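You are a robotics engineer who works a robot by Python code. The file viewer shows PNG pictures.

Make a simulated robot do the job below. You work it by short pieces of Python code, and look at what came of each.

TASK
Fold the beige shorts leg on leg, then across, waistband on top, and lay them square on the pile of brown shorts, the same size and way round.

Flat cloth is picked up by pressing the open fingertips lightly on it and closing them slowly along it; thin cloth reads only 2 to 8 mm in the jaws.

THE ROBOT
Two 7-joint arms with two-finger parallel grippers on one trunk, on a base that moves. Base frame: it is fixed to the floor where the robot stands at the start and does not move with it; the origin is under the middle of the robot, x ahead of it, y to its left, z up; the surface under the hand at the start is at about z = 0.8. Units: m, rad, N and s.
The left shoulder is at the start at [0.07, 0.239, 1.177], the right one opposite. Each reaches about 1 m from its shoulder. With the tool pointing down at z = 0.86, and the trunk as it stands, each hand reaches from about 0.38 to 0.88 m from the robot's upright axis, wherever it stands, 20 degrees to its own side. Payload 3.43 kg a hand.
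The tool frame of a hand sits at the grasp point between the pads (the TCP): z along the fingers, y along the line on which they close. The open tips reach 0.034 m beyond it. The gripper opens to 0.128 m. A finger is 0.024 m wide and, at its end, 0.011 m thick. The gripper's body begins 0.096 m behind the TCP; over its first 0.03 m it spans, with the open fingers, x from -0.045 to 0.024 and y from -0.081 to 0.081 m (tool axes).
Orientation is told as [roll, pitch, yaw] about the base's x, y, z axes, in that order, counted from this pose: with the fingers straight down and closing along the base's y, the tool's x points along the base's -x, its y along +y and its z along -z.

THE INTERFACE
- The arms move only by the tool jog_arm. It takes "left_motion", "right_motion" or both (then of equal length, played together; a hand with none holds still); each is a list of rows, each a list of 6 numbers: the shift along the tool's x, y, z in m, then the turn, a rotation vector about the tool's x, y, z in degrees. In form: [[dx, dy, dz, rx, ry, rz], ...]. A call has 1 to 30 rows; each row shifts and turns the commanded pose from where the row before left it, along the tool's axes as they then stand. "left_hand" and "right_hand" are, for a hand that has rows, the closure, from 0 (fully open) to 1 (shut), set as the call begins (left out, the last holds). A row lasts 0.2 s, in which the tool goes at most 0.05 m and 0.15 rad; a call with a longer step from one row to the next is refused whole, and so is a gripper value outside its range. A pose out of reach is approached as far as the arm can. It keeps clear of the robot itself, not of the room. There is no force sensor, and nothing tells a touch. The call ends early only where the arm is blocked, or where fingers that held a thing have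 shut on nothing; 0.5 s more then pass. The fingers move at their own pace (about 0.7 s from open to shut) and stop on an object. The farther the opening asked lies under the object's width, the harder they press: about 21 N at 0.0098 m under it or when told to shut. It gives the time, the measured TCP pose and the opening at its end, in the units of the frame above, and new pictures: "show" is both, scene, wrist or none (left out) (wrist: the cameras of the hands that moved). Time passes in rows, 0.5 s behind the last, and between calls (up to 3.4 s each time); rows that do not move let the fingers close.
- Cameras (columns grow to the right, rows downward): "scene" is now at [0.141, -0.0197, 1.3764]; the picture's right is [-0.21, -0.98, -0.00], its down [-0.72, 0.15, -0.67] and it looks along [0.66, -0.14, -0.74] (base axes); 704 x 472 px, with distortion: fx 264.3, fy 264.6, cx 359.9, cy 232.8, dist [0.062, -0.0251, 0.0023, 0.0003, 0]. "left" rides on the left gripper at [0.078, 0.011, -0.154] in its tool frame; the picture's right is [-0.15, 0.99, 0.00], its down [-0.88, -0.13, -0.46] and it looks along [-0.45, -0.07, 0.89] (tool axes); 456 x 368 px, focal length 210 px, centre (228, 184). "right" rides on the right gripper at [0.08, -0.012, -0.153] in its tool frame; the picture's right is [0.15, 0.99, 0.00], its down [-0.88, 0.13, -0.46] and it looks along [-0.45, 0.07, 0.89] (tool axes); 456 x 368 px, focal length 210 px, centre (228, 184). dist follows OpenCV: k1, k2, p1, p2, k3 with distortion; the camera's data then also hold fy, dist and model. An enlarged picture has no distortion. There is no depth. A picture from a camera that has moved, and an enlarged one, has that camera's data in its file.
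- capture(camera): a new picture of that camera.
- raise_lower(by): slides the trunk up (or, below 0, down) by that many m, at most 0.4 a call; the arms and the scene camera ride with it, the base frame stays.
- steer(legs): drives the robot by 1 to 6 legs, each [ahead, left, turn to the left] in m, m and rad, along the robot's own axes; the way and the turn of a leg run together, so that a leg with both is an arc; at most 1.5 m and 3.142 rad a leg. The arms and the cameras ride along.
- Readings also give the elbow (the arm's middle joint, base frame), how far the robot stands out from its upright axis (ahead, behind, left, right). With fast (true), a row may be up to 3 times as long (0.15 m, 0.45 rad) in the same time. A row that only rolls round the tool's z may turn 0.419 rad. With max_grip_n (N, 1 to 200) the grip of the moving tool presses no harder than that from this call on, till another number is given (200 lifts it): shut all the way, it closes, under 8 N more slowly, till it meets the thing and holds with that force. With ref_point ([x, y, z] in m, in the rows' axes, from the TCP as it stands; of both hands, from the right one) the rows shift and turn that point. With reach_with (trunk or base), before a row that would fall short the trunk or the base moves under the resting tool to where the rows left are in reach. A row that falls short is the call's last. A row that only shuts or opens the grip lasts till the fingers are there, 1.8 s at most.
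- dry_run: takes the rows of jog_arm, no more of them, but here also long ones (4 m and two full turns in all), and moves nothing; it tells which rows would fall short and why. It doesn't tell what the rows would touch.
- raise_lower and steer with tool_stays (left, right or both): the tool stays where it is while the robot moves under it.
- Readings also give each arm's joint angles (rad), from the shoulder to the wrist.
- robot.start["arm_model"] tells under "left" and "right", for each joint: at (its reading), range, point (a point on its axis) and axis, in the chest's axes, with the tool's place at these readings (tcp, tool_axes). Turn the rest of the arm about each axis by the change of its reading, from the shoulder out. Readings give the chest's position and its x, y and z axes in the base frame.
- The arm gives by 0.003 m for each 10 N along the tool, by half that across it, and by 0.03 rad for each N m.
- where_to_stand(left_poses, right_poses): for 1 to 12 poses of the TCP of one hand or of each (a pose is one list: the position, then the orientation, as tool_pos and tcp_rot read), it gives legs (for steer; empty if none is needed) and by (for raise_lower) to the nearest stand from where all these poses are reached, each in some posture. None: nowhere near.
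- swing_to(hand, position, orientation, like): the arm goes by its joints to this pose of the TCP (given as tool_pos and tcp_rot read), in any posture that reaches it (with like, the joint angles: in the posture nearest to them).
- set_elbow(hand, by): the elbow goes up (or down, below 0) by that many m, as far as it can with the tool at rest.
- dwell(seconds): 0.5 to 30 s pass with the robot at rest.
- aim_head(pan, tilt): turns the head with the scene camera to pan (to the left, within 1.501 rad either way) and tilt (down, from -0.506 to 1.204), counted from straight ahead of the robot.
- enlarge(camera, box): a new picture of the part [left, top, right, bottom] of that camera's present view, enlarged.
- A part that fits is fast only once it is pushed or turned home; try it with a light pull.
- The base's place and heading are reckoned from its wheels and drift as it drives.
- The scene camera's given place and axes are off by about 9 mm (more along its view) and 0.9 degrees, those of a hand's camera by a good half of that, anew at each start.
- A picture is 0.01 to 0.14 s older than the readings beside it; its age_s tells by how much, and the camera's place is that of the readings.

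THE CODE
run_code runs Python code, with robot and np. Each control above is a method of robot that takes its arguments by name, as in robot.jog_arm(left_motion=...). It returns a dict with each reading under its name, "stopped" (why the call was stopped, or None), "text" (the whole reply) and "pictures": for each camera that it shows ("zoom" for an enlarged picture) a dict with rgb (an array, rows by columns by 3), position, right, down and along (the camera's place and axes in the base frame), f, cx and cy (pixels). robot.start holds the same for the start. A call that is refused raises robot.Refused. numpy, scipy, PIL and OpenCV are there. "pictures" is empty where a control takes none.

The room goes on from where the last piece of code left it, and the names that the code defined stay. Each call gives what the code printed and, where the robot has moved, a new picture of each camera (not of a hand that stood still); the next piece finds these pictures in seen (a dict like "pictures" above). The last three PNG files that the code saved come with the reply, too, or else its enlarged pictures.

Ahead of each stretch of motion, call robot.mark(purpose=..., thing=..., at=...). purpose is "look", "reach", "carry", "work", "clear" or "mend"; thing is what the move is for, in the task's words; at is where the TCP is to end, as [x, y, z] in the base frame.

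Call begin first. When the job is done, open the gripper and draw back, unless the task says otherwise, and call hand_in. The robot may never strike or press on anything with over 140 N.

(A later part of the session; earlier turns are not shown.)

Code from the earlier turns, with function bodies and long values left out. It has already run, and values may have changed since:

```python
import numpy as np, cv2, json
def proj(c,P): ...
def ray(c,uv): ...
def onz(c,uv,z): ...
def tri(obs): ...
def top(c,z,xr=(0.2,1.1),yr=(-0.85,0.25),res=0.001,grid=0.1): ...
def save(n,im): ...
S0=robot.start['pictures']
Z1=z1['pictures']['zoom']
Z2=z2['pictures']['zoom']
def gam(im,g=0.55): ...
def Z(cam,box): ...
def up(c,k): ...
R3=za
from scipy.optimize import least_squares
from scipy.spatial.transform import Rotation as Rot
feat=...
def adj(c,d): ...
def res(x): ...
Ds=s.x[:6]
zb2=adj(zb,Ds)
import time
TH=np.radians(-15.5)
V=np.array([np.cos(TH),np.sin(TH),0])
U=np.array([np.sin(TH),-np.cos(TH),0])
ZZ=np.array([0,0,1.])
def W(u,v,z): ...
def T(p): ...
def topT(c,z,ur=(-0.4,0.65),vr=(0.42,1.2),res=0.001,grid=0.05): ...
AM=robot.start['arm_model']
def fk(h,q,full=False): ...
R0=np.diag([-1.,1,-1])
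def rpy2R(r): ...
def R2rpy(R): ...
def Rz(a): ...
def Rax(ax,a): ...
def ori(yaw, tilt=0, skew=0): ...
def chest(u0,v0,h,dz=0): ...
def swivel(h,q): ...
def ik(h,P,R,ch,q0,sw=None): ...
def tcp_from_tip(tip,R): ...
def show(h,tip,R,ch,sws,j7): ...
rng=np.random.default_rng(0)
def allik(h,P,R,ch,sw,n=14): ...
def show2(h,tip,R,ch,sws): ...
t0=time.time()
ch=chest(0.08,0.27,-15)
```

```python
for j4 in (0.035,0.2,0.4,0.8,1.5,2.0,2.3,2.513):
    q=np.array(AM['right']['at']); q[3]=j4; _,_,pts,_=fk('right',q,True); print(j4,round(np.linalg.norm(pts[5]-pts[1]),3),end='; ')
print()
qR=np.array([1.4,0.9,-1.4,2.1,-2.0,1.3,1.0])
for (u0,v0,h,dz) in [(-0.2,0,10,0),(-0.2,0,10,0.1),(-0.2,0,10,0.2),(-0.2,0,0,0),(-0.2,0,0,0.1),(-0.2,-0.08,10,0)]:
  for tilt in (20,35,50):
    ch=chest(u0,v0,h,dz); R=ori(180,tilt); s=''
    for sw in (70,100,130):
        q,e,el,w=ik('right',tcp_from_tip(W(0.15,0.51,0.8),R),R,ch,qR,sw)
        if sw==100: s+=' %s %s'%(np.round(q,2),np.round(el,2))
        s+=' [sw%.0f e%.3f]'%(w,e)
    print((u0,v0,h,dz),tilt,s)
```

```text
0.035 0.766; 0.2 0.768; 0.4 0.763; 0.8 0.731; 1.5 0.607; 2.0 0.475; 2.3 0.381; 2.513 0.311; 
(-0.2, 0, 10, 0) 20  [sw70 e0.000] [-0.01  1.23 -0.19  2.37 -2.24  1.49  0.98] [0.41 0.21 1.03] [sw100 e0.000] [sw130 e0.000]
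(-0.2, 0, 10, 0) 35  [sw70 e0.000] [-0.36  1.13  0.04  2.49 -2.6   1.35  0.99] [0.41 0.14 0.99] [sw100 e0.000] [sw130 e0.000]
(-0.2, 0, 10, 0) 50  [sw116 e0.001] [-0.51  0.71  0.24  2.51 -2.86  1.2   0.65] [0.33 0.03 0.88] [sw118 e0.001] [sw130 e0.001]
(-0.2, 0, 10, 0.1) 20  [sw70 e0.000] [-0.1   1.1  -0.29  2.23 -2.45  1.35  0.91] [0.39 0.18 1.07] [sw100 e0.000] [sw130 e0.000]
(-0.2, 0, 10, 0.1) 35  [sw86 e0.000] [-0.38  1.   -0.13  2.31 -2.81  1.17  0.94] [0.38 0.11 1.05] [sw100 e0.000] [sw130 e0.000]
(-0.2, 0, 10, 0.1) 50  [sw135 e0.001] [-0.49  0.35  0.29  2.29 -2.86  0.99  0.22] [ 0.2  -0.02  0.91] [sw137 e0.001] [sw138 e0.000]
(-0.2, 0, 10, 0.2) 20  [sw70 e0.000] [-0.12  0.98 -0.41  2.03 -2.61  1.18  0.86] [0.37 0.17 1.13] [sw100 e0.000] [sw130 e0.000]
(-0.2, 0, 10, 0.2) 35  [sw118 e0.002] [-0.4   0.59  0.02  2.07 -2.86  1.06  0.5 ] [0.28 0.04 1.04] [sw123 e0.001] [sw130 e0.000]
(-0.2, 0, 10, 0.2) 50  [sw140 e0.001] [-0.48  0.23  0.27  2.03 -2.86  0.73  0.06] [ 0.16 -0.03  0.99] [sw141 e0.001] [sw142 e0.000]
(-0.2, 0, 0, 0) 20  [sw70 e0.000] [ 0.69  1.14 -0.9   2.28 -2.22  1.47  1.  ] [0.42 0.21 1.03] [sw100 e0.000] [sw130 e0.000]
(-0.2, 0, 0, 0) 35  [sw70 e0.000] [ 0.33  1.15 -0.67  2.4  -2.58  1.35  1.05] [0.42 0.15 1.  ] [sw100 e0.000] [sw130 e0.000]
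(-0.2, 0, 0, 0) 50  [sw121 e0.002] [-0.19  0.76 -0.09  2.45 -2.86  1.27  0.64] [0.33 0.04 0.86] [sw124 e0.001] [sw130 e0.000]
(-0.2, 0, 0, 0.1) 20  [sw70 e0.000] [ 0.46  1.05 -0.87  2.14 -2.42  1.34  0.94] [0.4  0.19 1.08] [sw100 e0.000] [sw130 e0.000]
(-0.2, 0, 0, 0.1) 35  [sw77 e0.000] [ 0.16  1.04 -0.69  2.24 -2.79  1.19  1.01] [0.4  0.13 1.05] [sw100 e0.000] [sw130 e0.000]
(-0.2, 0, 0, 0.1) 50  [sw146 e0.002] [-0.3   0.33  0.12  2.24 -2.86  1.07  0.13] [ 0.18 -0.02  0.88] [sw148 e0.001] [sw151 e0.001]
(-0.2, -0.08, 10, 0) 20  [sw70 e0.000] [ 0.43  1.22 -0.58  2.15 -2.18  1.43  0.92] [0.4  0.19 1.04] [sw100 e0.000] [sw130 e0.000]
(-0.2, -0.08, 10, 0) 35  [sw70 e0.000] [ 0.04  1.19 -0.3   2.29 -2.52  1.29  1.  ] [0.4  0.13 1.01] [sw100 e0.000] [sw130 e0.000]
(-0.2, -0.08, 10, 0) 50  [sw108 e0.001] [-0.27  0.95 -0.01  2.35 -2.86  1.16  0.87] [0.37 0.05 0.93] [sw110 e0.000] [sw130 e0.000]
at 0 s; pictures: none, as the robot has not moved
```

```python
def shoulder(h,u0,v0,hd,dz):
    cp,cR=chest(u0,v0,hd,dz); return T(cp+cR@np.array(AM[h]['point'][1]))
for dz in (0,0.12):
 for hd in (0,-10,-20,-30):
  s='dz %.2f h %d: '%(dz,hd)
  for u0 in (0,0.05,0.1,0.15):
    l=np.linalg.norm(np.array([0.35,0.97,1.10])-shoulder('left',u0,0.28,hd,dz)); r=np.linalg.norm(np.array([0.52,0.955,1.10])-shoulder('right',u0,0.28,hd,dz))
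    s+=' u0 %.2f L%.3f R%.3f |'%(u0,l,r)
  print(s)
qR=np.array([1.2,0.3,-0.8,1.2,-2.2,1.7,-1.3])
for dz in (0,0.12):
  ch=chest(0.07,0.28,-12,dz)
  for tip,tilt in ((W(0.5,0.72,1.11),0),(W(0.5,0.72,1.11),30),(W(0.5,0.72,1.11),50),(W(0.51,0.84,0.97),0),(W(0.51,0.84,0.97),25),(W(0.52,0.955,0.83),0),(W(0.52,0.955,0.83),-8)):
    R=ori(-90,tilt,-5); s=''
    for sw in (120,145,165):
        q,e,el,w=ik('right',tcp_from_tip(tip,R),R,ch,qR,sw); s+=' [sw%.0f e%.3f el %s j6 %.2f]'%(w,e,np.round(el,2),q[5])
    print(dz,np.round(T(tip),2),tilt,s)
d=robot.dry_run(right_motion=[[0,0,0.1,0,0,0]]); print(d)
```

```text
dz 0.00 h 0:  u0 0.00 L0.863 R0.676 | u0 0.05 L0.829 R0.656 | u0 0.10 L0.798 R0.640 | u0 0.15 L0.768 R0.628 |
dz 0.00 h -10:  u0 0.00 L0.823 R0.711 | u0 0.05 L0.789 R0.693 | u0 0.10 L0.757 R0.679 | u0 0.15 L0.726 R0.668 |
dz 0.00 h -20:  u0 0.00 L0.781 R0.751 | u0 0.05 L0.747 R0.734 | u0 0.10 L0.714 R0.720 | u0 0.15 L0.683 R0.710 |
dz 0.00 h -30:  u0 0.00 L0.738 R0.793 | u0 0.05 L0.703 R0.776 | u0 0.10 L0.671 R0.763 | u0 0.15 L0.640 R0.753 |
dz 0.12 h 0:  u0 0.00 L0.881 R0.699 | u0 0.05 L0.849 R0.681 | u0 0.10 L0.818 R0.666 | u0 0.15 L0.789 R0.654 |
dz 0.12 h -10:  u0 0.00 L0.843 R0.734 | u0 0.05 L0.809 R0.717 | u0 0.10 L0.778 R0.703 | u0 0.15 L0.748 R0.692 |
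dz 0.12 h -20:  u0 0.00 L0.802 R0.772 | u0 0.05 L0.768 R0.756 | u0 0.10 L0.736 R0.743 | u0 0.15 L0.707 R0.733 |
dz 0.12 h -30:  u0 0.00 L0.760 R0.813 | u0 0.05 L0.726 R0.797 | u0 0.10 L0.695 R0.784 | u0 0.15 L0.665 R0.774 |
0 [0.5  0.72 1.11] 0  [sw107 e0.000 el [0.7  0.49 1.23] j6 2.01] [sw107 e0.000 el [0.7  0.49 1.23] j6 2.01] [sw107 e0.000 el [0.7  0.49 1.23] j6 2.01]
0 [0.5  0.72 1.11] 30  [sw120 e0.000 el [0.72 0.43 1.16] j6 1.87] [sw128 e0.000 el [0.71 0.46 1.12] j6 2.01] [sw128 e0.000 el [0.71 0.46 1.12] j6 2.01]
0 [0.5  0.72 1.11] 50  [sw120 e0.011 el [0.74 0.37 1.12] j6 1.63] [sw143 e0.011 el [0.69 0.45 1.03] j6 2.01] [sw144 e0.011 el [0.69 0.45 1.02] j6 2.01]
0 [0.51 0.84 0.97] 0  [sw117 e0.000 el [0.65 0.56 1.1 ] j6 2.01] [sw117 e0.000 el [0.65 0.56 1.1 ] j6 2.01] [sw117 e0.000 el [0.65 0.56 1.1 ] j6 2.01]
0 [0.51 0.84 0.97] 25  [sw120 e0.000 el [0.68 0.49 1.05] j6 1.77] [sw137 e0.000 el [0.63 0.52 0.98] j6 2.01] [sw137 e0.000 el [0.63 0.52 0.98] j6 2.01]
0 [0.52 0.95 0.83] 0  [sw120 e0.000 el [0.56 0.62 1.05] j6 1.76] [sw145 e0.000 el [0.52 0.63 1.  ] j6 1.94] [sw158 e0.000 el [0.49 0.64 0.98] j6 2.01]
0 [0.52 0.95 0.83] -8  [sw120 e0.000 el [0.53 0.66 1.07] j6 1.82] [sw145 e0.000 el [0.49 0.66 1.04] j6 1.96] [sw157 e0.001 el [0.47 0.67 1.03] j6 2.01]
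0.12 [0.5  0.72 1.11] 0  [sw113 e0.000 el [0.7  0.49 1.24] j6 2.01] [sw113 e0.000 el [0.7  0.49 1.24] j6 2.01] [sw113 e0.000 el [0.7  0.49 1.24] j6 2.01]
0.12 [0.5  0.72 1.11] 30  [sw120 e0.000 el [0.71 0.4  1.17] j6 1.81] [sw132 e0.000 el [0.68 0.43 1.11] j6 2.01] [sw132 e0.000 el [0.68 0.43 1.11] j6 2.01]
0.12 [0.5  0.72 1.11] 50  [sw120 e0.026 el [0.71 0.32 1.12] j6 1.51] [sw145 e0.026 el [0.63 0.38 1.02] j6 1.85] [sw158 e0.026 el [0.58 0.42 0.98] j6 2.01]
0.12 [0.51 0.84 0.97] 0  [sw120 e0.000 el [0.63 0.54 1.14] j6 1.91] [sw128 e0.000 el [0.61 0.54 1.11] j6 2.01] [sw128 e0.000 el [0.61 0.54 1.11] j6 2.01]
0.12 [0.51 0.84 0.97] 25  [sw120 e0.000 el [0.66 0.45 1.1 ] j6 1.62] [sw145 e0.000 el [0.58 0.47 1.  ] j6 1.91] [sw156 e0.000 el [0.53 0.49 0.98] j6 2.01]
0.12 [0.52 0.95 0.83] 0  [sw120 e0.000 el [0.54 0.62 1.12] j6 1.56] [sw145 e0.000 el [0.5  0.62 1.08] j6 1.71] [sw164 e0.000 el [0.46 0.62 1.06] j6 1.78]
0.12 [0.52 0.95 0.83] -8  [sw120 e0.000 el [0.49 0.66 1.15] j6 1.60] [sw145 e0.000 el [0.47 0.66 1.13] j6 1.70] [sw162 e0.000 el [0.45 0.66 1.12] j6 1.74]
{'stopped': None, 'text': 'every row is in reach', 'every row is in reach': '', 'pictures': {}}
at 0 s; pictures: scene
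```

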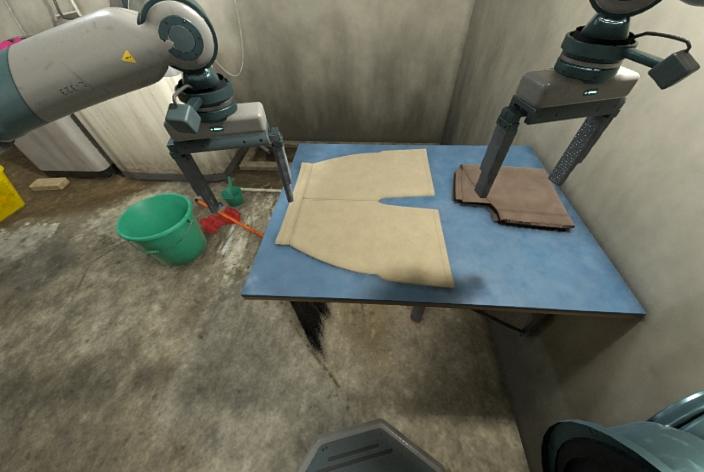

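```python
def brief(r):
    print('stopped:',r['stopped'],'clock',r.get('clock'))
    for h in ('left','right'):
        P=np.array(r[h+'_tool_pos']); R=rpy2R(r[h+'_tcp_rot'])
        print(' ',h,'tcpT',np.round(T(P),4),'tipT',np.round(T(P+0.034*R[:,2]),4),'rot',np.round(np.degrees(r[h+'_tcp_rot']),1),'grip',r[h+'_grip_width'],'elbT',np.round(T(r[h+'_elbow']),3),'q',r[h+'_joint angles'])
    b=r['robot x, y, heading']; print('  base uv',np.round(T([b[0],b[1],0])[:2],4),'h',round(np.degrees(b[2]-TH),2),'out',r['stands out'],'chest',r['chest position'])
robot.mark(purpose='reach',thing='beige shorts',at=list(W(0.15,0.49,0.83)))
last=robot.steer(legs=[[0.044,0.195,-0.096]]); brief(last); print(last['text'])
```

```text
stopped: None clock 2.4
  left tcpT [-0.3914  0.5436  1.0739] tipT [-0.3915  0.5435  1.0399] rot [ 0.1  0.1 -5.5] grip 0.1279 elbT [-0.682  0.379  1.245] q [1.735, 0.496, -1.426, 1.803, -1.379, 1.752, -1.806]
  right tcpT [0.0871 0.5027 1.1225] tipT [0.0871 0.5026 1.0885] rot [ 0.1  0.1 -5.5] grip 0.1279 elbT [0.329 0.275 1.438] q [-0.29, 2.257, 0.435, 2.14, -0.974, 1.283, -2.409]
  base uv [-0.1927  0.    ] h 9.66 out [0.62, 0.3, 0.48, 0.65] chest [0.057, 0.1851, 1.1763]
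clock: 2.4
left_tool_pos: [0.6284, 0.2319, 1.0739]
left_tcp_rot: [0.002, 0.002, -0.096]
left_grip_width: 0.1279
left_joint angles: [1.735, 0.496, -1.426, 1.803, -1.379, 1.752, -1.806]
left_elbow: [0.547, 0.556, 1.245]
right_tool_pos: [0.4611, -0.2183, 1.1225]
right_tcp_rot: [0.002, 0.002, -0.096]
right_grip_width: 0.1279
right_joint angles: [-0.29, 2.257, 0.435, 2.14, -0.974, 1.283, -2.409]
right_elbow: [0.177, -0.39, 1.438]
trunk travel left (down, up): [-0.657, 0.283]
robot x, y, heading: [0.0515, 0.1857, -0.102]
stands out: [0.62, 0.3, 0.48, 0.65]
chest position: [0.057, 0.1851, 1.1763]
chest axes: [[0.9954, -0.096, -0.0035], [0.096, 0.9954, 0.0012], [0.0033, -0.0016, 1.0]]
head pan, tilt: [-0.211, 0.827]
at 2 s; pictures: scene, right, left
```

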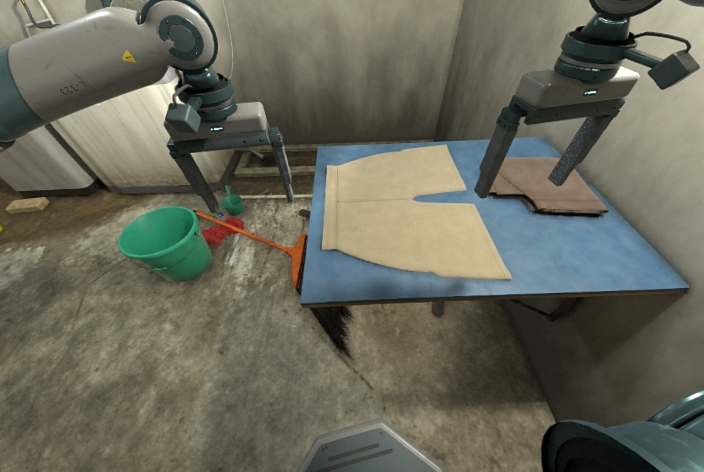

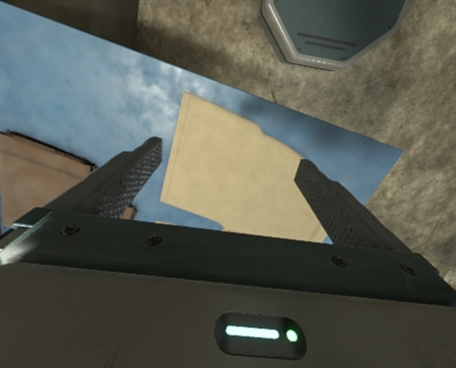

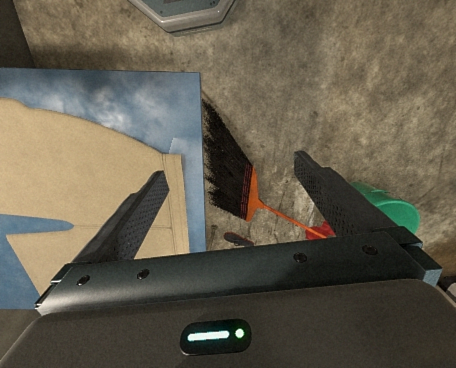

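```python
S1={k:dict(v) for k,v in seen.items()}
print('broom tip',T(onz(adj(S1['scene'],Ds),(352,360),0.0)),T(onz(S1['left'],(204,90),0.0)),'slipper',T(onz(adj(S1['scene'],Ds),(438,317),0.0)))
Z3=Z('scene',[290,130,530,310]); Z4=Z('scene',[470,130,630,240]); 
L5=Z('left',[100,55,240,168]); L6=Z('left',[0,165,140,278]); R4=Z('right',[150,80,320,217]); R5=Z('right',[0,115,150,236]); R6=Z('right',[290,120,420,225]); L7=Z('left',[100,165,240,278])
save('a.png',np.hstack([np.pad(Z3['rgb'],((0,540-Z3['rgb'].shape[0]),(0,0),(0,0))),np.pad(Z4['rgb'],((0,540-Z4['rgb'].shape[0]),(0,0),(0,0)))]))
save('b.png',np.vstack([np.hstack([L5['rgb'],L6['rgb'],L7['rgb']]),np.hstack([R4['rgb'],R5['rgb'],R6['rgb']])]))
print(Z3['rgb'].shape,Z4['rgb'].shape)
```

```text
broom tip [-0.2321  0.5542  0.    ] [-0.266   0.5302  0.    ] slipper [0.2374 0.7471 0.    ]
(474, 704, 3) (474, 704, 3)
at 2 s; pictures: a.png, b.png
```

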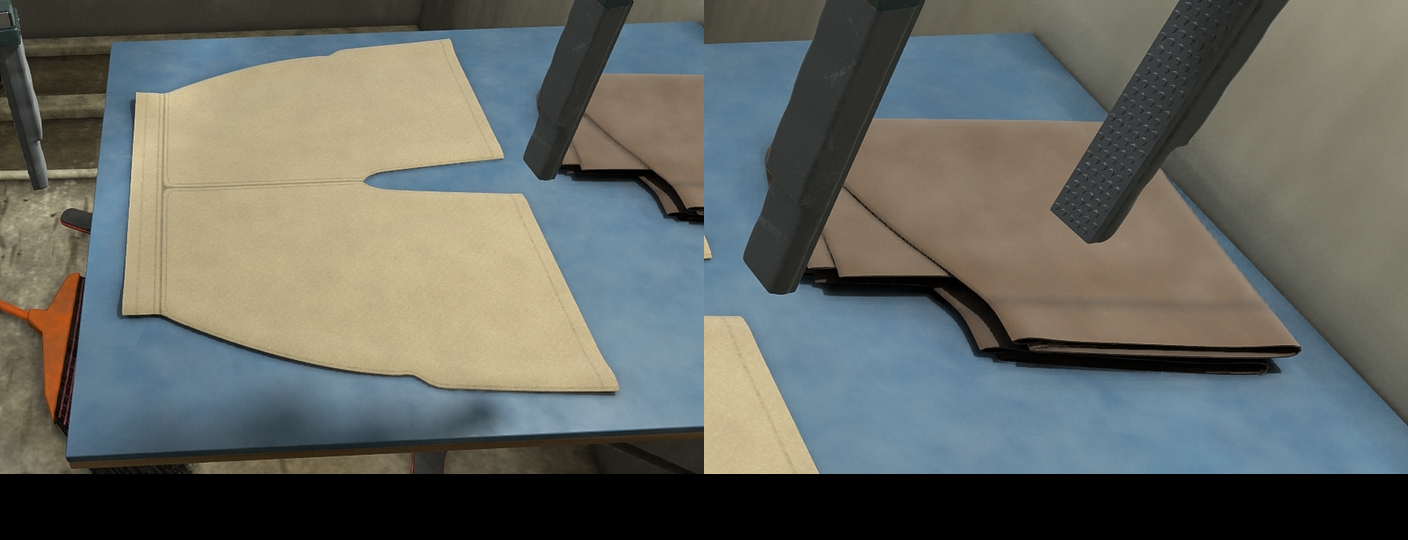

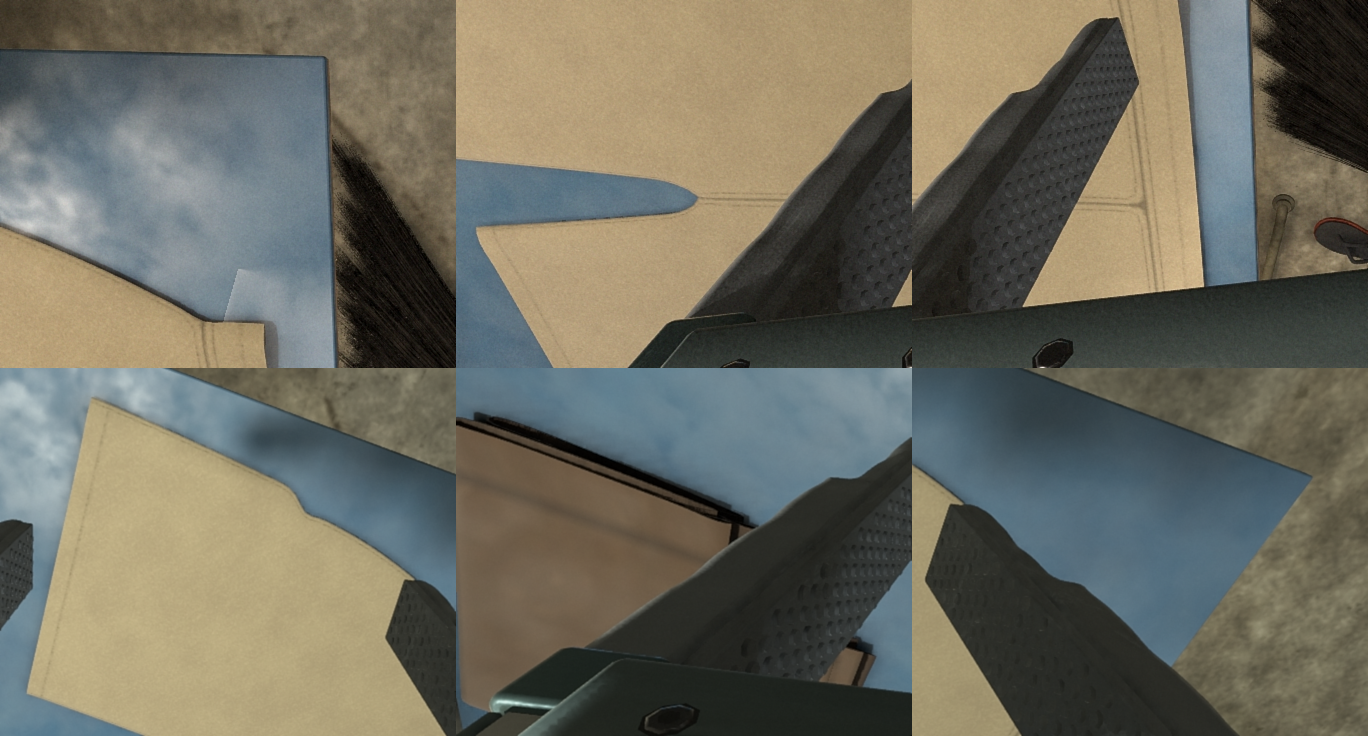

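```python
def adjc(c,d):
    # offsets in the camera's own axes
    Rc=np.stack([c['right'],c['down'],c['along']],1); R=Rc@Rot.from_rotvec(d[3:6]).as_matrix(); c2=dict(c)
    c2['position']=c['position']+Rc@d[:3]; c2['right'],c2['down'],c2['along']=R[:,0],R[:,1],R[:,2]
    return c2
def drift(c,b,about):
    R=Rot.from_rotvec([0,0,b[2]]).as_matrix(); c2=dict(c)
    c2['position']=R@(c['position']-about)+about+np.array([b[0],b[1],0])
    for a in ('right','down','along'): c2[a]=R@c[a]
    return c2
OBS=[]  # name, camera key, stand, cam, uv
for k,o in feat.items():
    for n,c,uv in o: OBS.append((k,n,0,c,uv))
OBS+=[('crotch','s',0,Z1,(411,201)),('waistF','s',0,Z1,(218,105)),('hemFo','s',0,Z1,(529,71)),('tabFL','s',0,Z1,(213,58)),('tabFR','s',0,Z2,(416,28)),('pileNL','s',0,Z2,(300,330)),('pileFL','s',0,Z2,(140,100)),
 ('tabNL','s',1,Z3,(67,457)),('waistN','s',1,Z3,(123,314)),('hemNo','s',1,Z3,(618,391)),('hemNi','s',1,Z3,(523,194)),('hemFi','s',1,Z3,(503,158)),('seamT','s',1,Z3,(164,187)),('notch','s',1,Z3,(413,375)),('crotch','s',1,Z3,(364,181)),('waistF','s',1,Z3,(136,93)),('hemFo','s',1,Z3,(451,39)),('tabFL','s',1,Z3,(113,42)),
 ('tabFR','s',1,Z4,(1031-704,33)),('pileNR','s',1,Z4,(1300-704,347)),('pileNL','s',1,Z4,(1016-704,338)),('pileHemTop','s',1,Z4,(840-704,276)),
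 ('tabNL','l',1,L5,(326,57)),('waistN','l',1,L5,(264,323)),('crotch','l',1,L6,(697-456,199)),('hemFi','l',1,L6,(476-456,227)),('seamT','l',1,L7,(1143-912,204)),
 ('hemNo','r',1,R4,(92,397-368)),('hemNi','r',1,R4,(27,693-368)),('notch','r',1,R4,(304,511-368)),('tabNL','r',1,R6,(1312-912,477-368)),('pileNL','r',1,R5,(731-456,522-368)),('pileHemTop','r',1,R5,(864-456,651-368))]
OBS=[o for o in OBS if o[0]!='pileHem']
def pose(r,h): return np.array(r[h+'_tool_pos']),rpy2R(r[h+'_tcp_rot'])
def ftip(r,h,sx,sy):
    P,R=pose(r,h); return P+R@np.array([sx*0.012,sy*r[h+'_grip_width']/2,0.034])
for n,c,h,sx,sy in [('l',L7,'left',1,-1),('l',L7,'left',-1,-1),('r',R6,'right',1,1),('r',R6,'right',-1,1),('s',Z4,'right',1,-1),('s',Z4,'right',-1,-1)]:
    print(n,h,sx,sy,proj(c,ftip(last,h,sx,sy)))
for sx in (1,-1): print(proj(R3,ftip(robot.start,'right',sx,-1))*2)
FIX=[]
flat=['waistN','hemNo','hemNi','hemFi','seamT','notch','crotch','waistF','hemFo']
def bundle(OBS,FIX,ref,stands):
    names=sorted(set(o[0] for o in OBS)); others=[s for s in stands if s!=ref]
    def unpack(x):
        D={'s':x[0:6],'l':x[6:12],'r':x[12:18]}; zt=x[18]; B={s:x[19+3*i:22+3*i] for i,s in enumerate(others)}; B[ref]=np.zeros(3)
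        return D,zt,B,dict(zip(names,x[19+3*len(others):].reshape(-1,3)))
    def res(x):
        D,zt,B,P=unpack(x); r=[]
        for k,n,st,c,uv in OBS: r+=list((proj(drift(adjc(c,D[n]),B[st],stands[st]),P[k])-uv)/1.5)
        for n,c,p,uv in FIX: r+=list((proj(adjc(c,D[n]),p)-uv)/(0.001*c['f']/np.linalg.norm(p-c['position'])))
        for k in names:
            if k in flat: r.append((P[k][2]-zt-0.004)/0.0015)
            if k.startswith('tab'): r.append((P[k][2]-zt)/0.0007)
        r+=list(D['s'][:3]/0.006)+list(D['s'][3:]/0.009)
        for n in 'lr': r+=list(D[n][:3]/0.003)+list(D[n][3:]/0.005)
        for s in others: r+=list(B[s]/np.array([0.006,0.006,0.01]))
        return np.array(r)
    p0=[onz(*[(c,uv) for k2,n,st,c,uv in OBS if k2==k][0],0.8) for k in names]
    s=least_squares(res,np.r_[np.zeros(18),0.79,np.zeros(3*len(others)),np.concatenate(p0)],loss='soft_l1',x_scale='jac')
    D,zt,B,P=unpack(s.x); print('cost',round(s.cost,1),'n',len(s.fun),'zt',round(zt,4),'+-',round(np.sqrt(np.linalg.inv(s.jac.T@s.jac)[18,18]),4),D,B)
    for i,o in enumerate(OBS):
        if np.abs(s.fun[2*i:2*i+2]).max()>2.5: print('  big',o[0],o[1],o[2],s.fun[2*i:2*i+2]*1.5)
    for k in names: print('  ',k,T(P[k]))
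    return D,zt,B,P
stands={0:np.zeros(3),1:np.array([0.05,0.186,0])}
D,zt,B,PT=bundle(OBS,FIX,1,stands)
a=topT(adjc(S1['scene'],D['s']),0.0,ur=(-0.7,0.7),vr=(0.1,1.2),res=0.002,grid=0.1); b=topT(adjc(S1['left'],D['l']),0.0,ur=(-0.7,0.7),vr=(0.1,1.2),res=0.002,grid=0.1)
save('a.png',gam(np.hstack([a,b]),0.7))
```

```text
l left 1 -1 [192.3729   1.3007]
l left -1 -1 [215.137   72.5433]
r right 1 1 [ 18.185  166.7932]
r right -1 1 [ -5.9523 242.7235]
s right 1 -1 [389.3679 243.0064]
s right -1 -1 [349.2525 207.8567]
[686.5479 218.7799]
[686.2185 352.4119]
cost 40.1 n 145 zt 0.789 +- 0.0067 {'s': array([-0.0031, -0.0025, -0.002 , -0.0135, -0.0014,  0.015 ]), 'l': array([-0.0003, -0.006 , -0.0039,  0.005 , -0.0034,  0.0049]), 'r': array([-0.0014,  0.0027,  0.0091, -0.0036,  0.0004, -0.0019])} {0: array([-0.0009, -0.0007,  0.002 ]), 1: array([0., 0., 0.])}
  big pileHemTop r 1 [-19.8791 -14.8239]
   crotch [-0.0001  0.807   0.7925]
   hemFi [0.1874 0.8398 0.7927]
   hemFo [0.1934 1.1294 0.7932]
   hemNi [0.1885 0.7704 0.7929]
   hemNo [0.1877 0.4876 0.7935]
   notch [-0.0035  0.5178  0.7925]
   pileFL [0.6376 1.8936 0.2157]
   pileHemTop [0.263  0.7904 0.8112]
   pileNL [0.3522 0.7071 0.8197]
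   pileNR [0.5476 0.6921 0.8152]
   seamT [-0.2503  0.8066  0.7934]
   tabFL [-0.3367  1.162   0.7891]
   tabFR [0.6078 1.1631 0.7891]
   tabNL [-0.3376  0.4501  0.7887]
   waistF [-0.2961  1.0148  0.7933]
   waistN [-0.2926  0.6063  0.7956]
at 2 s; pictures: a.png
```

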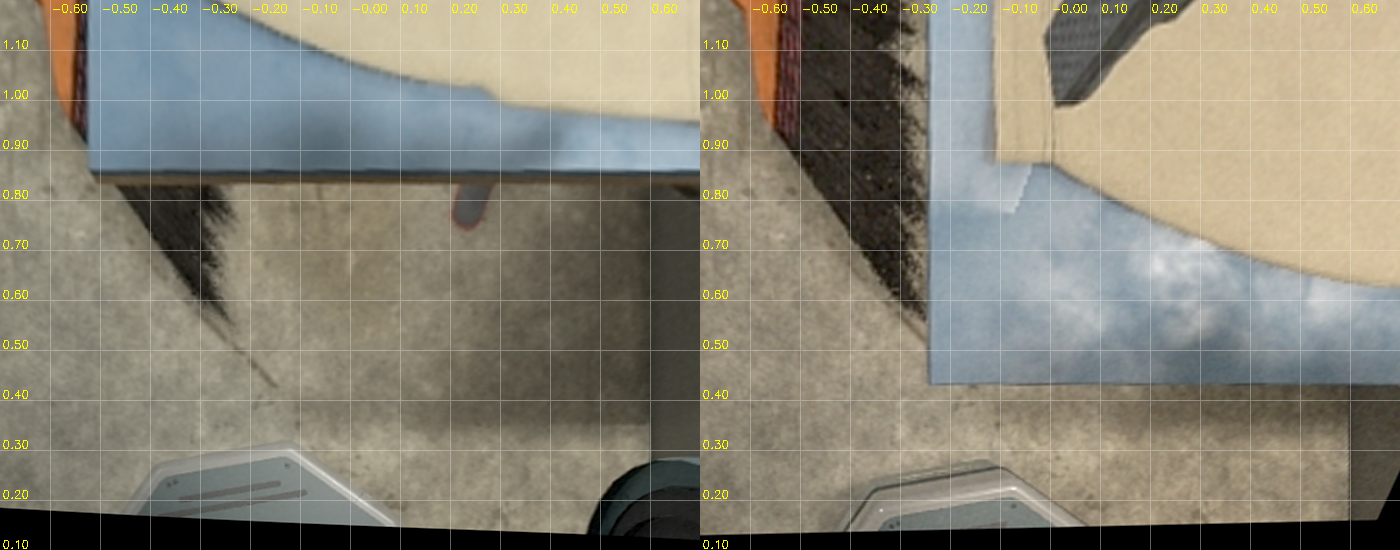

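```python
Z5=Z('scene',[295,295,425,400]); L8=Z('left',[185,60,305,250]); R7=Z('right',[240,50,340,130])
save('a.png',cv2.resize(gam(Z5['rgb'],0.7),None,fx=1.5,fy=1.5,interpolation=cv2.INTER_CUBIC))
save('b.png',np.hstack([cv2.resize(gam(c['rgb'],0.6),None,fx=2,fy=2,interpolation=cv2.INTER_CUBIC)[:730] for c in (L8,R7)]))
a=topT(adjc(S0['scene'],D['s']),0.0,ur=(-0.6,0.1),vr=(0.3,0.9),res=0.0015,grid=0.1); b=topT(adjc(Z5,D['s']),0.0,ur=(-0.6,0.1),vr=(0.3,0.9),res=0.0015,grid=0.1); c=topT(adjc(R7,D['r']),0.0,ur=(-0.6,0.1),vr=(0.3,0.9),res=0.0015,grid=0.1)
save('c.png',gam(np.hstack([a,b,c]),0.7))
```

```text
at 2 s; pictures: a.png, b.png, c.png
```

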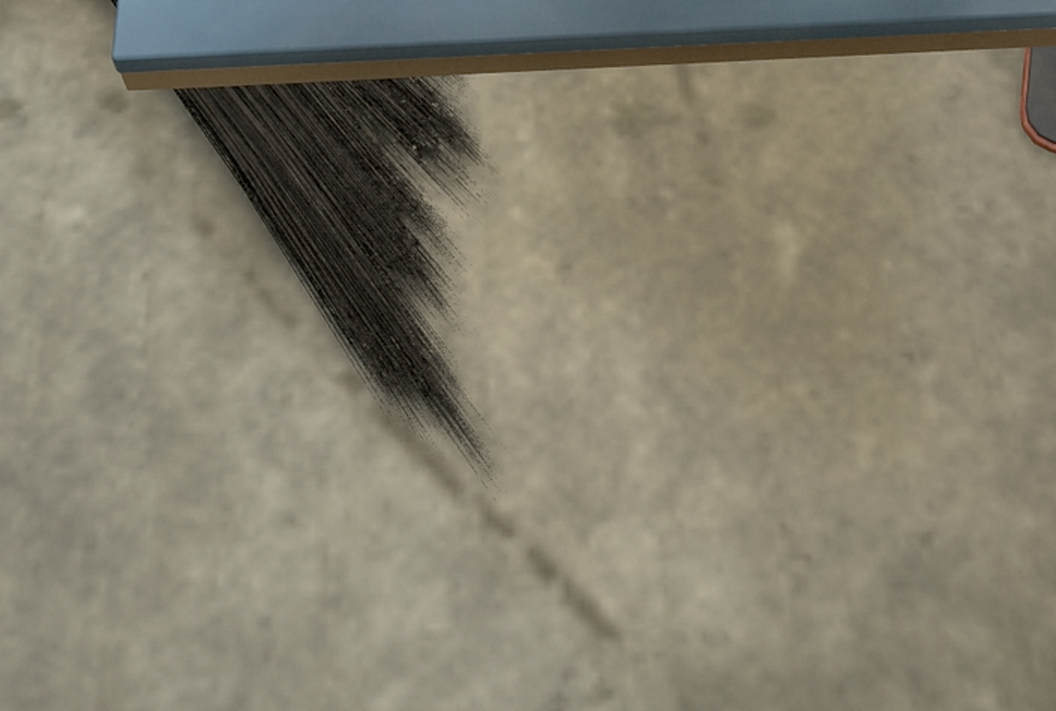

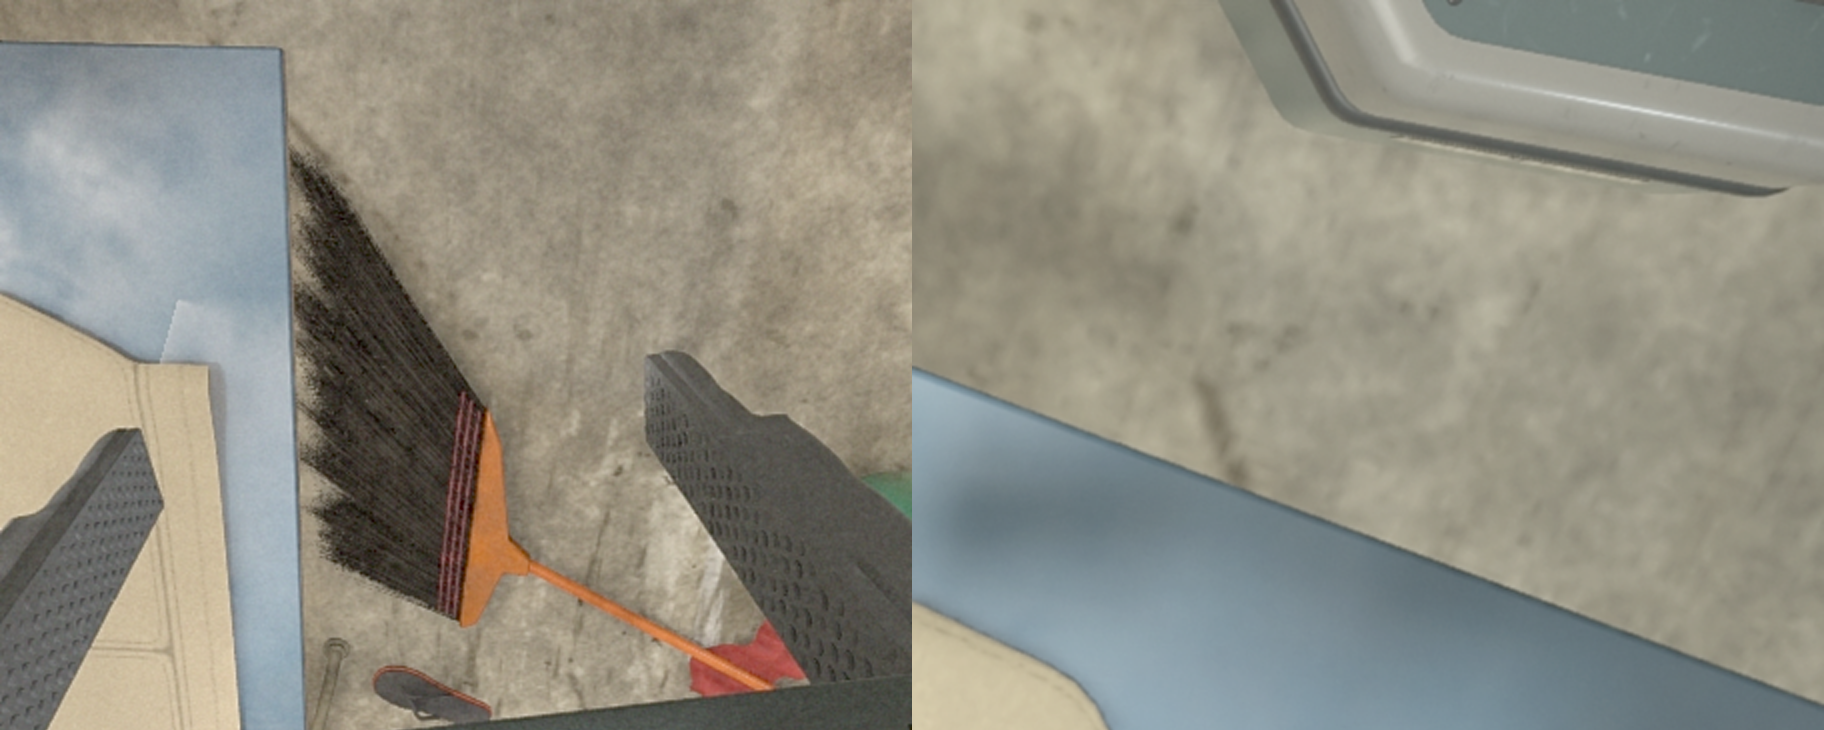

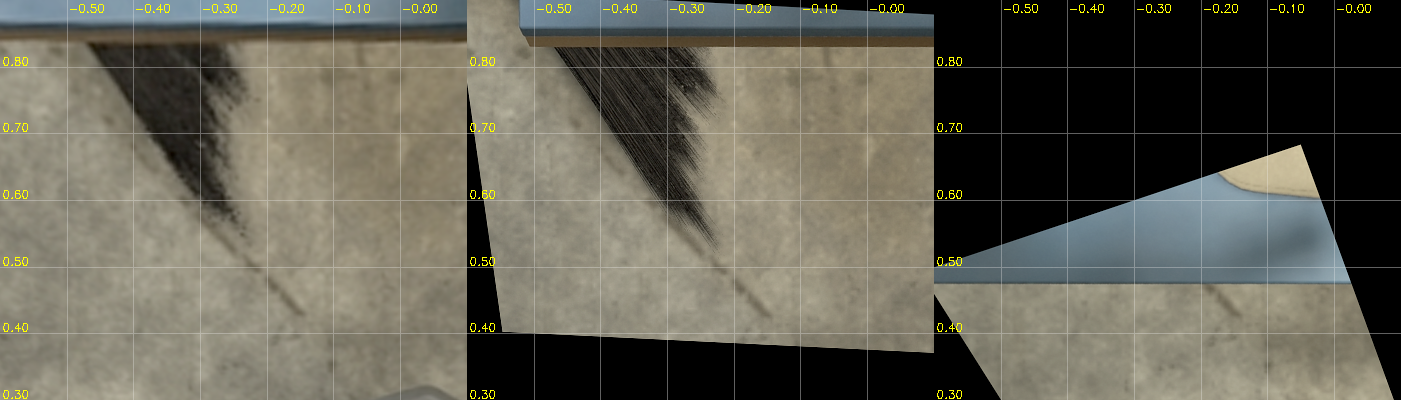

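```python
FIX=[('l',L7,ftip(last,'left',1,-1),(205,17)),('l',L7,ftip(last,'left',-1,-1),(227,82)),
     ('l',L8,ftip(last,'left',1,1),(646/2,357/2)),('l',L8,ftip(last,'left',-1,1),(647/2,441/2)),
     ('r',R6,ftip(last,'right',1,1),(38,136)),('r',R6,ftip(last,'right',-1,1),(13,212)),
     ('r',R3,ftip(robot.start,'right',1,-1),(695/2,160/2)),('r',R3,ftip(robot.start,'right',-1,-1),(694/2,294/2)),
     ('s',Z4,ftip(last,'right',1,-1),(383,243)),('s',Z4,ftip(last,'right',-1,-1),(347,210))]
OBS=[o for o in OBS if o[0]!='pileFL' and not (o[0]=='pileHemTop' and o[1]=='r' and o[2]==1)]
D,zt,B,PT=bundle(OBS,FIX,1,stands)
for n,c,p,uv in FIX: print(n,proj(adjc(c,D[n]),p)-uv)
def chest_now(r): return np.array(r['chest position']),np.array(r['chest axes']).T
RR=ori(180,35); RL=ori(180,35,-12)
preR=tcp_from_tip(W(0.144,0.495,0.87),RR); preL=tcp_from_tip(W(-0.249,0.60,0.87),RL)
ch=chest_now(last)
for sw in (70,85,100):
    print('R',ik('right',preR,RR,ch,np.array([0,1.2,-0.2,2.3,-2.4,1.4,1.0]),sw))
    print('L',ik('left',preL,RL,ch,np.array([1.3,0.44,-1.7,2,-2.5,1.2,1.4]),sw))
q1=ik('right',preR,RR,ch,np.array([0,1.2,-0.2,2.3,-2.4,1.4,1.0]),95)[0]; q0=np.array(last['right_joint angles'])
for t in np.linspace(0,1,7):
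    p,r,pts,_=fk('right',q0+(q1-q0)*t,True); print(np.round(T(ch[0]+ch[1]@p),3),np.round(T(ch[0]+ch[1]@pts[3]),3))
```

```text
cost 24.5 n 161 zt 0.7951 +- 0.0024 {'s': array([-0.0009, -0.0116, -0.0053, -0.0171, -0.0023,  0.012 ]), 'l': array([-0.0008, -0.003 , -0.0066,  0.0026, -0.0057,  0.0015]), 'r': array([-0.0033,  0.0079,  0.005 , -0.0039, -0.0003, -0.005 ])} {0: array([-0.0007, -0.001 ,  0.0017]), 1: array([0., 0., 0.])}
   crotch [0.0011 0.8102 0.7986]
   hemFi [0.1889 0.8436 0.799 ]
   hemFo [0.1934 1.1318 0.7993]
   hemNi [0.1897 0.7741 0.7992]
   hemNo [0.1897 0.4914 0.8003]
   notch [-0.0018  0.5211  0.7985]
   pileHemTop [0.2649 0.7944 0.8172]
   pileNL [0.353  0.7105 0.8275]
   pileNR [0.5479 0.6956 0.8237]
   seamT [-0.2491  0.8087  0.7993]
   tabFL [-0.336   1.1615  0.7951]
   tabFR [0.6078 1.1672 0.7951]
   tabNL [-0.3355  0.4527  0.7946]
   waistF [-0.2953  1.0155  0.7993]
   waistN [-0.291   0.6087  0.8012]
l [ 1.4587 -1.6224]
l [1.0201 1.7084]
l [-0.5208 -1.6347]
l [-0.5909  0.6034]
r [-0.8473 -1.6537]
r [-2.0163  1.6289]
r [ 1.6936 -1.4034]
r [1.4772 1.6651]
s [3.0451 0.2468]
s [-0.6275 -2.3088]
R (array([-1.0404,  1.5353,  0.7023,  2.5133, -2.3928,  1.1406,  1.2692]), np.float64(0.03155944431441141), array([0.4491, 0.2034, 1.158 ]), np.float64(79.72853170736991))
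L (array([ 1.706 ,  0.2556, -1.9775,  2.056 , -2.293 ,  1.158 ,  1.6692]), np.float64(9.010901011352729e-10), array([-0.5929,  0.4283,  1.2209]), np.float64(70.00031724989572))
R (array([-0.5087,  1.4513,  0.2339,  2.5133, -2.3628,  1.2165,  1.1831]), np.float64(0.0315222514492969), array([0.4484, 0.192 , 1.123 ]), np.float64(86.0297887243142))
L (array([ 1.5091,  0.3128, -1.7498,  2.056 , -2.3329,  1.3383,  1.4955]), np.float64(8.780544125630921e-10), array([-0.6139,  0.421 ,  1.1453]), np.float64(85.00009032388405))
R (array([-0.3131,  1.2472,  0.1845,  2.5133, -2.3225,  1.3971,  1.0015]), np.float64(0.03151091333099122), array([0.4333, 0.1729, 1.0424]), np.float64(100.4465389525742))
L (array([ 1.3015,  0.3248, -1.5123,  2.056 , -2.4021,  1.5093,  1.3194]), np.float64(8.196719479794102e-10), array([-0.6159,  0.4059,  1.0679]), np.float64(99.99984559002526))
[0.087 0.499 1.125] [0.329 0.275 1.438]
[0.129 0.506 1.078] [0.371 0.269 1.384]
[0.158 0.509 1.03 ] [0.405 0.259 1.325]
[0.175 0.51  0.985] [0.429 0.245 1.263]
[0.179 0.509 0.945] [0.443 0.226 1.198]
[0.172 0.506 0.912] [0.447 0.204 1.133]
[0.158 0.502 0.889] [0.441 0.178 1.07 ]
at 2 s; pictures: none, as the robot has not moved
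```

```python
RR=ori(180,24); preR=tcp_from_tip(W(0.145,0.525,0.865),RR)
qr,e,el,sw=ik('right',preR,RR,ch,np.array([0,1.2,-0.2,2.3,-2.4,1.4,1.0]),100); print(qr,e,el,sw)
print(ik('right',tcp_from_tip(W(0.145,0.519,0.80),ori(180,30)),ori(180,30),ch,qr,100))
if e<0.002:
    robot.mark(purpose='reach',thing='beige shorts, near hem corner',at=[float(x) for x in preR])
    last=robot.swing_to(hand='right',position=[float(x) for x in preR],orientation=[float(x) for x in R2rpy(RR)],like=[float(x) for x in qr]); brief(last)
```

```text
[ 0.1736  1.3132 -0.2455  2.4529 -2.1539  1.5267  1.0733] 2.8496310726013017e-09 [0.4268 0.2337 1.0669] 100.00009240539211
(array([-0.1596,  1.1808, -0.1214,  2.4611, -2.4833,  1.4209,  1.0339]), np.float64(3.848538327530049e-09), array([0.4175, 0.1855, 1.0069]), np.float64(99.99990261771129))
stopped: None clock 8.4
  left tcpT [-0.3916  0.5436  1.0738] tipT [-0.3917  0.5435  1.0398] rot [ 0.1  0.1 -5.5] grip 0.1279 elbT [-0.682  0.379  1.246] q [1.738, 0.496, -1.433, 1.801, -1.375, 1.747, -1.808]
  right tcpT [0.1449 0.5115 0.8963] tipT [0.145  0.5253 0.8652] rot [  0.3  23.9 164.7] grip 0.1279 elbT [0.428 0.234 1.072] q [0.18, 1.325, -0.255, 2.464, -2.152, 1.525, 1.084]
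  base uv [-0.1926 -0.0001] h 9.66 out [0.62, 0.3, 0.48, 0.74] chest [0.0567, 0.1851, 1.1763]
at 8 s; pictures: scene, right
```

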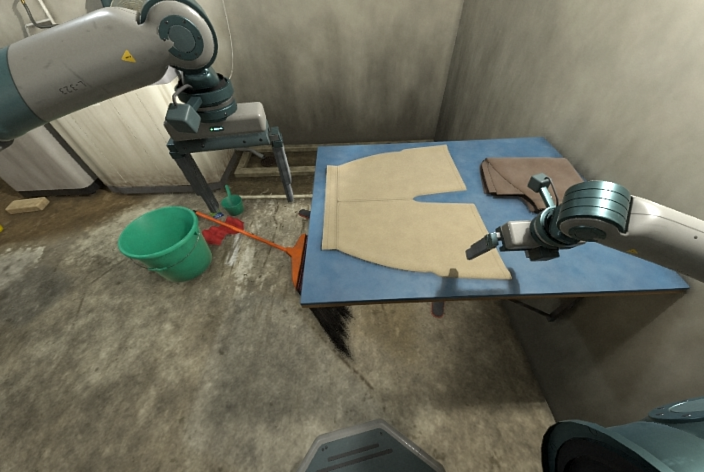

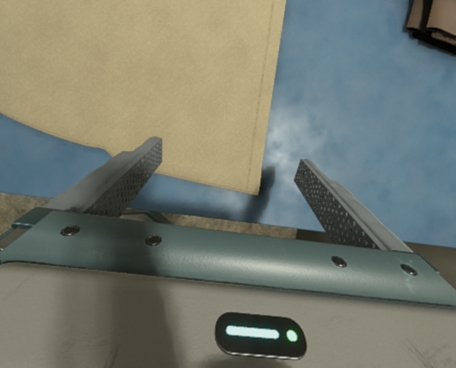

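```python
from scipy.spatial.transform import Slerp
def tip_of(P,R): return P+0.034*R[:,2]
def rows_of(P0,R0_,poses):
    rows=[];P,R=P0,R0_
    for Pn,Rn in poses:
        rows.append([float(x) for x in np.r_[R.T@(Pn-P),np.degrees(Rot.from_matrix(R.T@Rn).as_rotvec())]]); P,R=Pn,Rn
    return rows
def ease(n,k=0.5):
    t=np.arange(1,n+1)/n; return (1-k)*t+k*(0.5-0.5*np.cos(np.pi*t))
def line(start,tip,R,n,k=0.5):
    P0,Ra=start; t0=tip_of(P0,Ra); rv=Rot.from_matrix(R@Ra.T).as_rotvec(); out=[]
    for s in ease(n,k):
        Rs=Rot.from_rotvec(rv*s).as_matrix()@Ra; out.append((tcp_from_tip(t0+(tip-t0)*s,Rs),Rs))
    return out
CMD={h:pose(last,h) for h in ('left','right')}
def cl(w): return float(np.clip(1-w/0.128,0,1))
def jog(paths,grip={},dry=False,start=None,**kw):
    global last
    a={}
    for h,ps in paths.items():
        a[h+'_motion']=rows_of(*(start or CMD)[h],ps)
    if dry: 
        d=robot.dry_run(**a); print('dry:',d['text']); return d['text'].startswith('every row')
    for h,w in grip.items(): a[h+'_hand']=cl(w)
    last=robot.jog_arm(**a,**kw)
    for h,ps in paths.items(): CMD[h]=ps[-1]
    return last
def err():
    for h in ('left','right'):
        P,R=pose(last,h); print('  err',h,np.round(T(tip_of(P,R)-tip_of(*CMD[h]))*1000,1),'mm',np.round(T(np.degrees(Rot.from_matrix(R@CMD[h][1].T).as_rotvec())),2),'deg')
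Rc1=Z('right',[130,90,330,251])
RL=ori(180,38,-12)
pl=line(CMD['left'],W(-0.249,0.615,0.86),RL,24,0.35)
pr=[CMD['right']]*24
print(np.abs(np.array(rows_of(*CMD['left'],pl))).max(0))
if jog({'left':pl},dry=True):
    robot.mark(purpose='reach',thing='beige shorts, near waistband corner',at=[float(x) for x in pl[-1][0]])
    jog({'left':pl,'right':pr},{'left':0.06,'right':0.06}); brief(last); err()
```

```text
[0.0033 0.005  0.0114 2.592  0.5081 7.4987]
dry: every row is in reach
stopped: None clock 14.5
  left tcpT [-0.2538  0.594   0.8876] tipT [-0.2494  0.6144  0.8608] rot [  0.   37.9 152.3] grip 0.0604 elbT [-0.613  0.388  1.015] q [1.157, 0.323, -1.389, 2.049, -2.534, 1.555, 1.203]
  right tcpT [0.145  0.5109 0.896 ] tipT [0.1451 0.5246 0.8649] rot [  0.2  23.8 164.6] grip 0.0604 elbT [0.427 0.234 1.072] q [0.18, 1.323, -0.255, 2.464, -2.152, 1.525, 1.086]
  base uv [-0.1926 -0.0001] h 9.66 out [0.64, 0.3, 0.41, 0.74] chest [0.0565, 0.1847, 1.1769]
  err left [-0.4 -0.6  0.8] mm [-0.12  0.03 -0.21] deg
  err right [ 0.2 -0.6 -0.3] mm [-0.11  0.05 -0.09] deg
at 15 s; pictures: scene, right, left, 030_zoom.png
```

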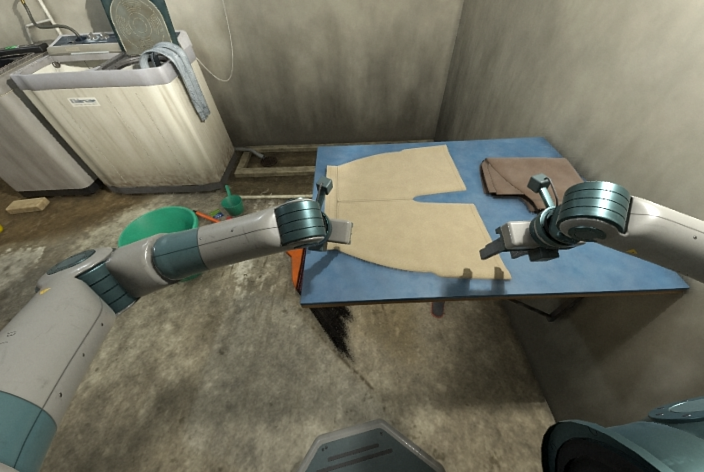

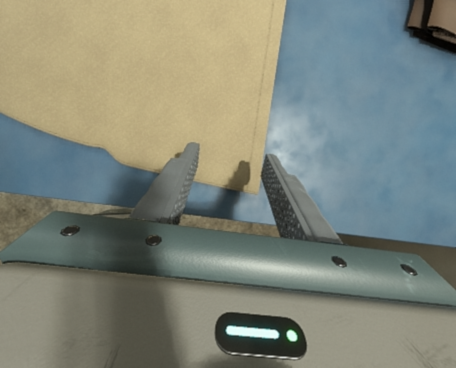

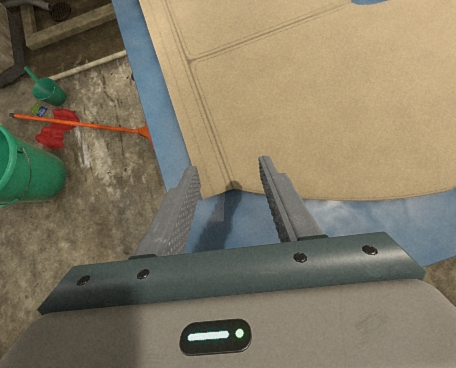

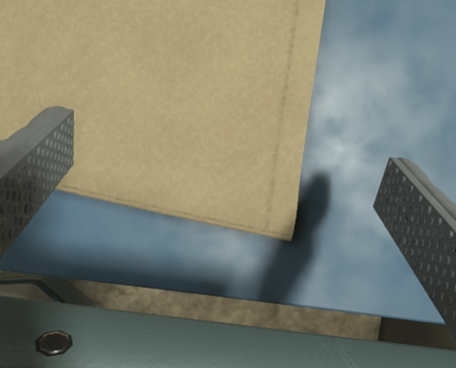

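```python
Rc2=Z('right',[90,110,290,271]); Lc1=Z('left',[140,110,310,247]); Lc2=Z('left',[160,0,380,177]); Z6=Z('scene',[470,135,620,235]); Rc3=Z('right',[366,0,456,73])
save('a.png',np.hstack([up(Rc2,2),up(Lc1,2)])[:, :]); save('b.png',np.hstack([up(Lc2,2),up(Rc3,2)])); save('c.png',gam(Z6['rgb'],0.7))
```

```text
at 15 s; pictures: a.png, b.png, c.png
```

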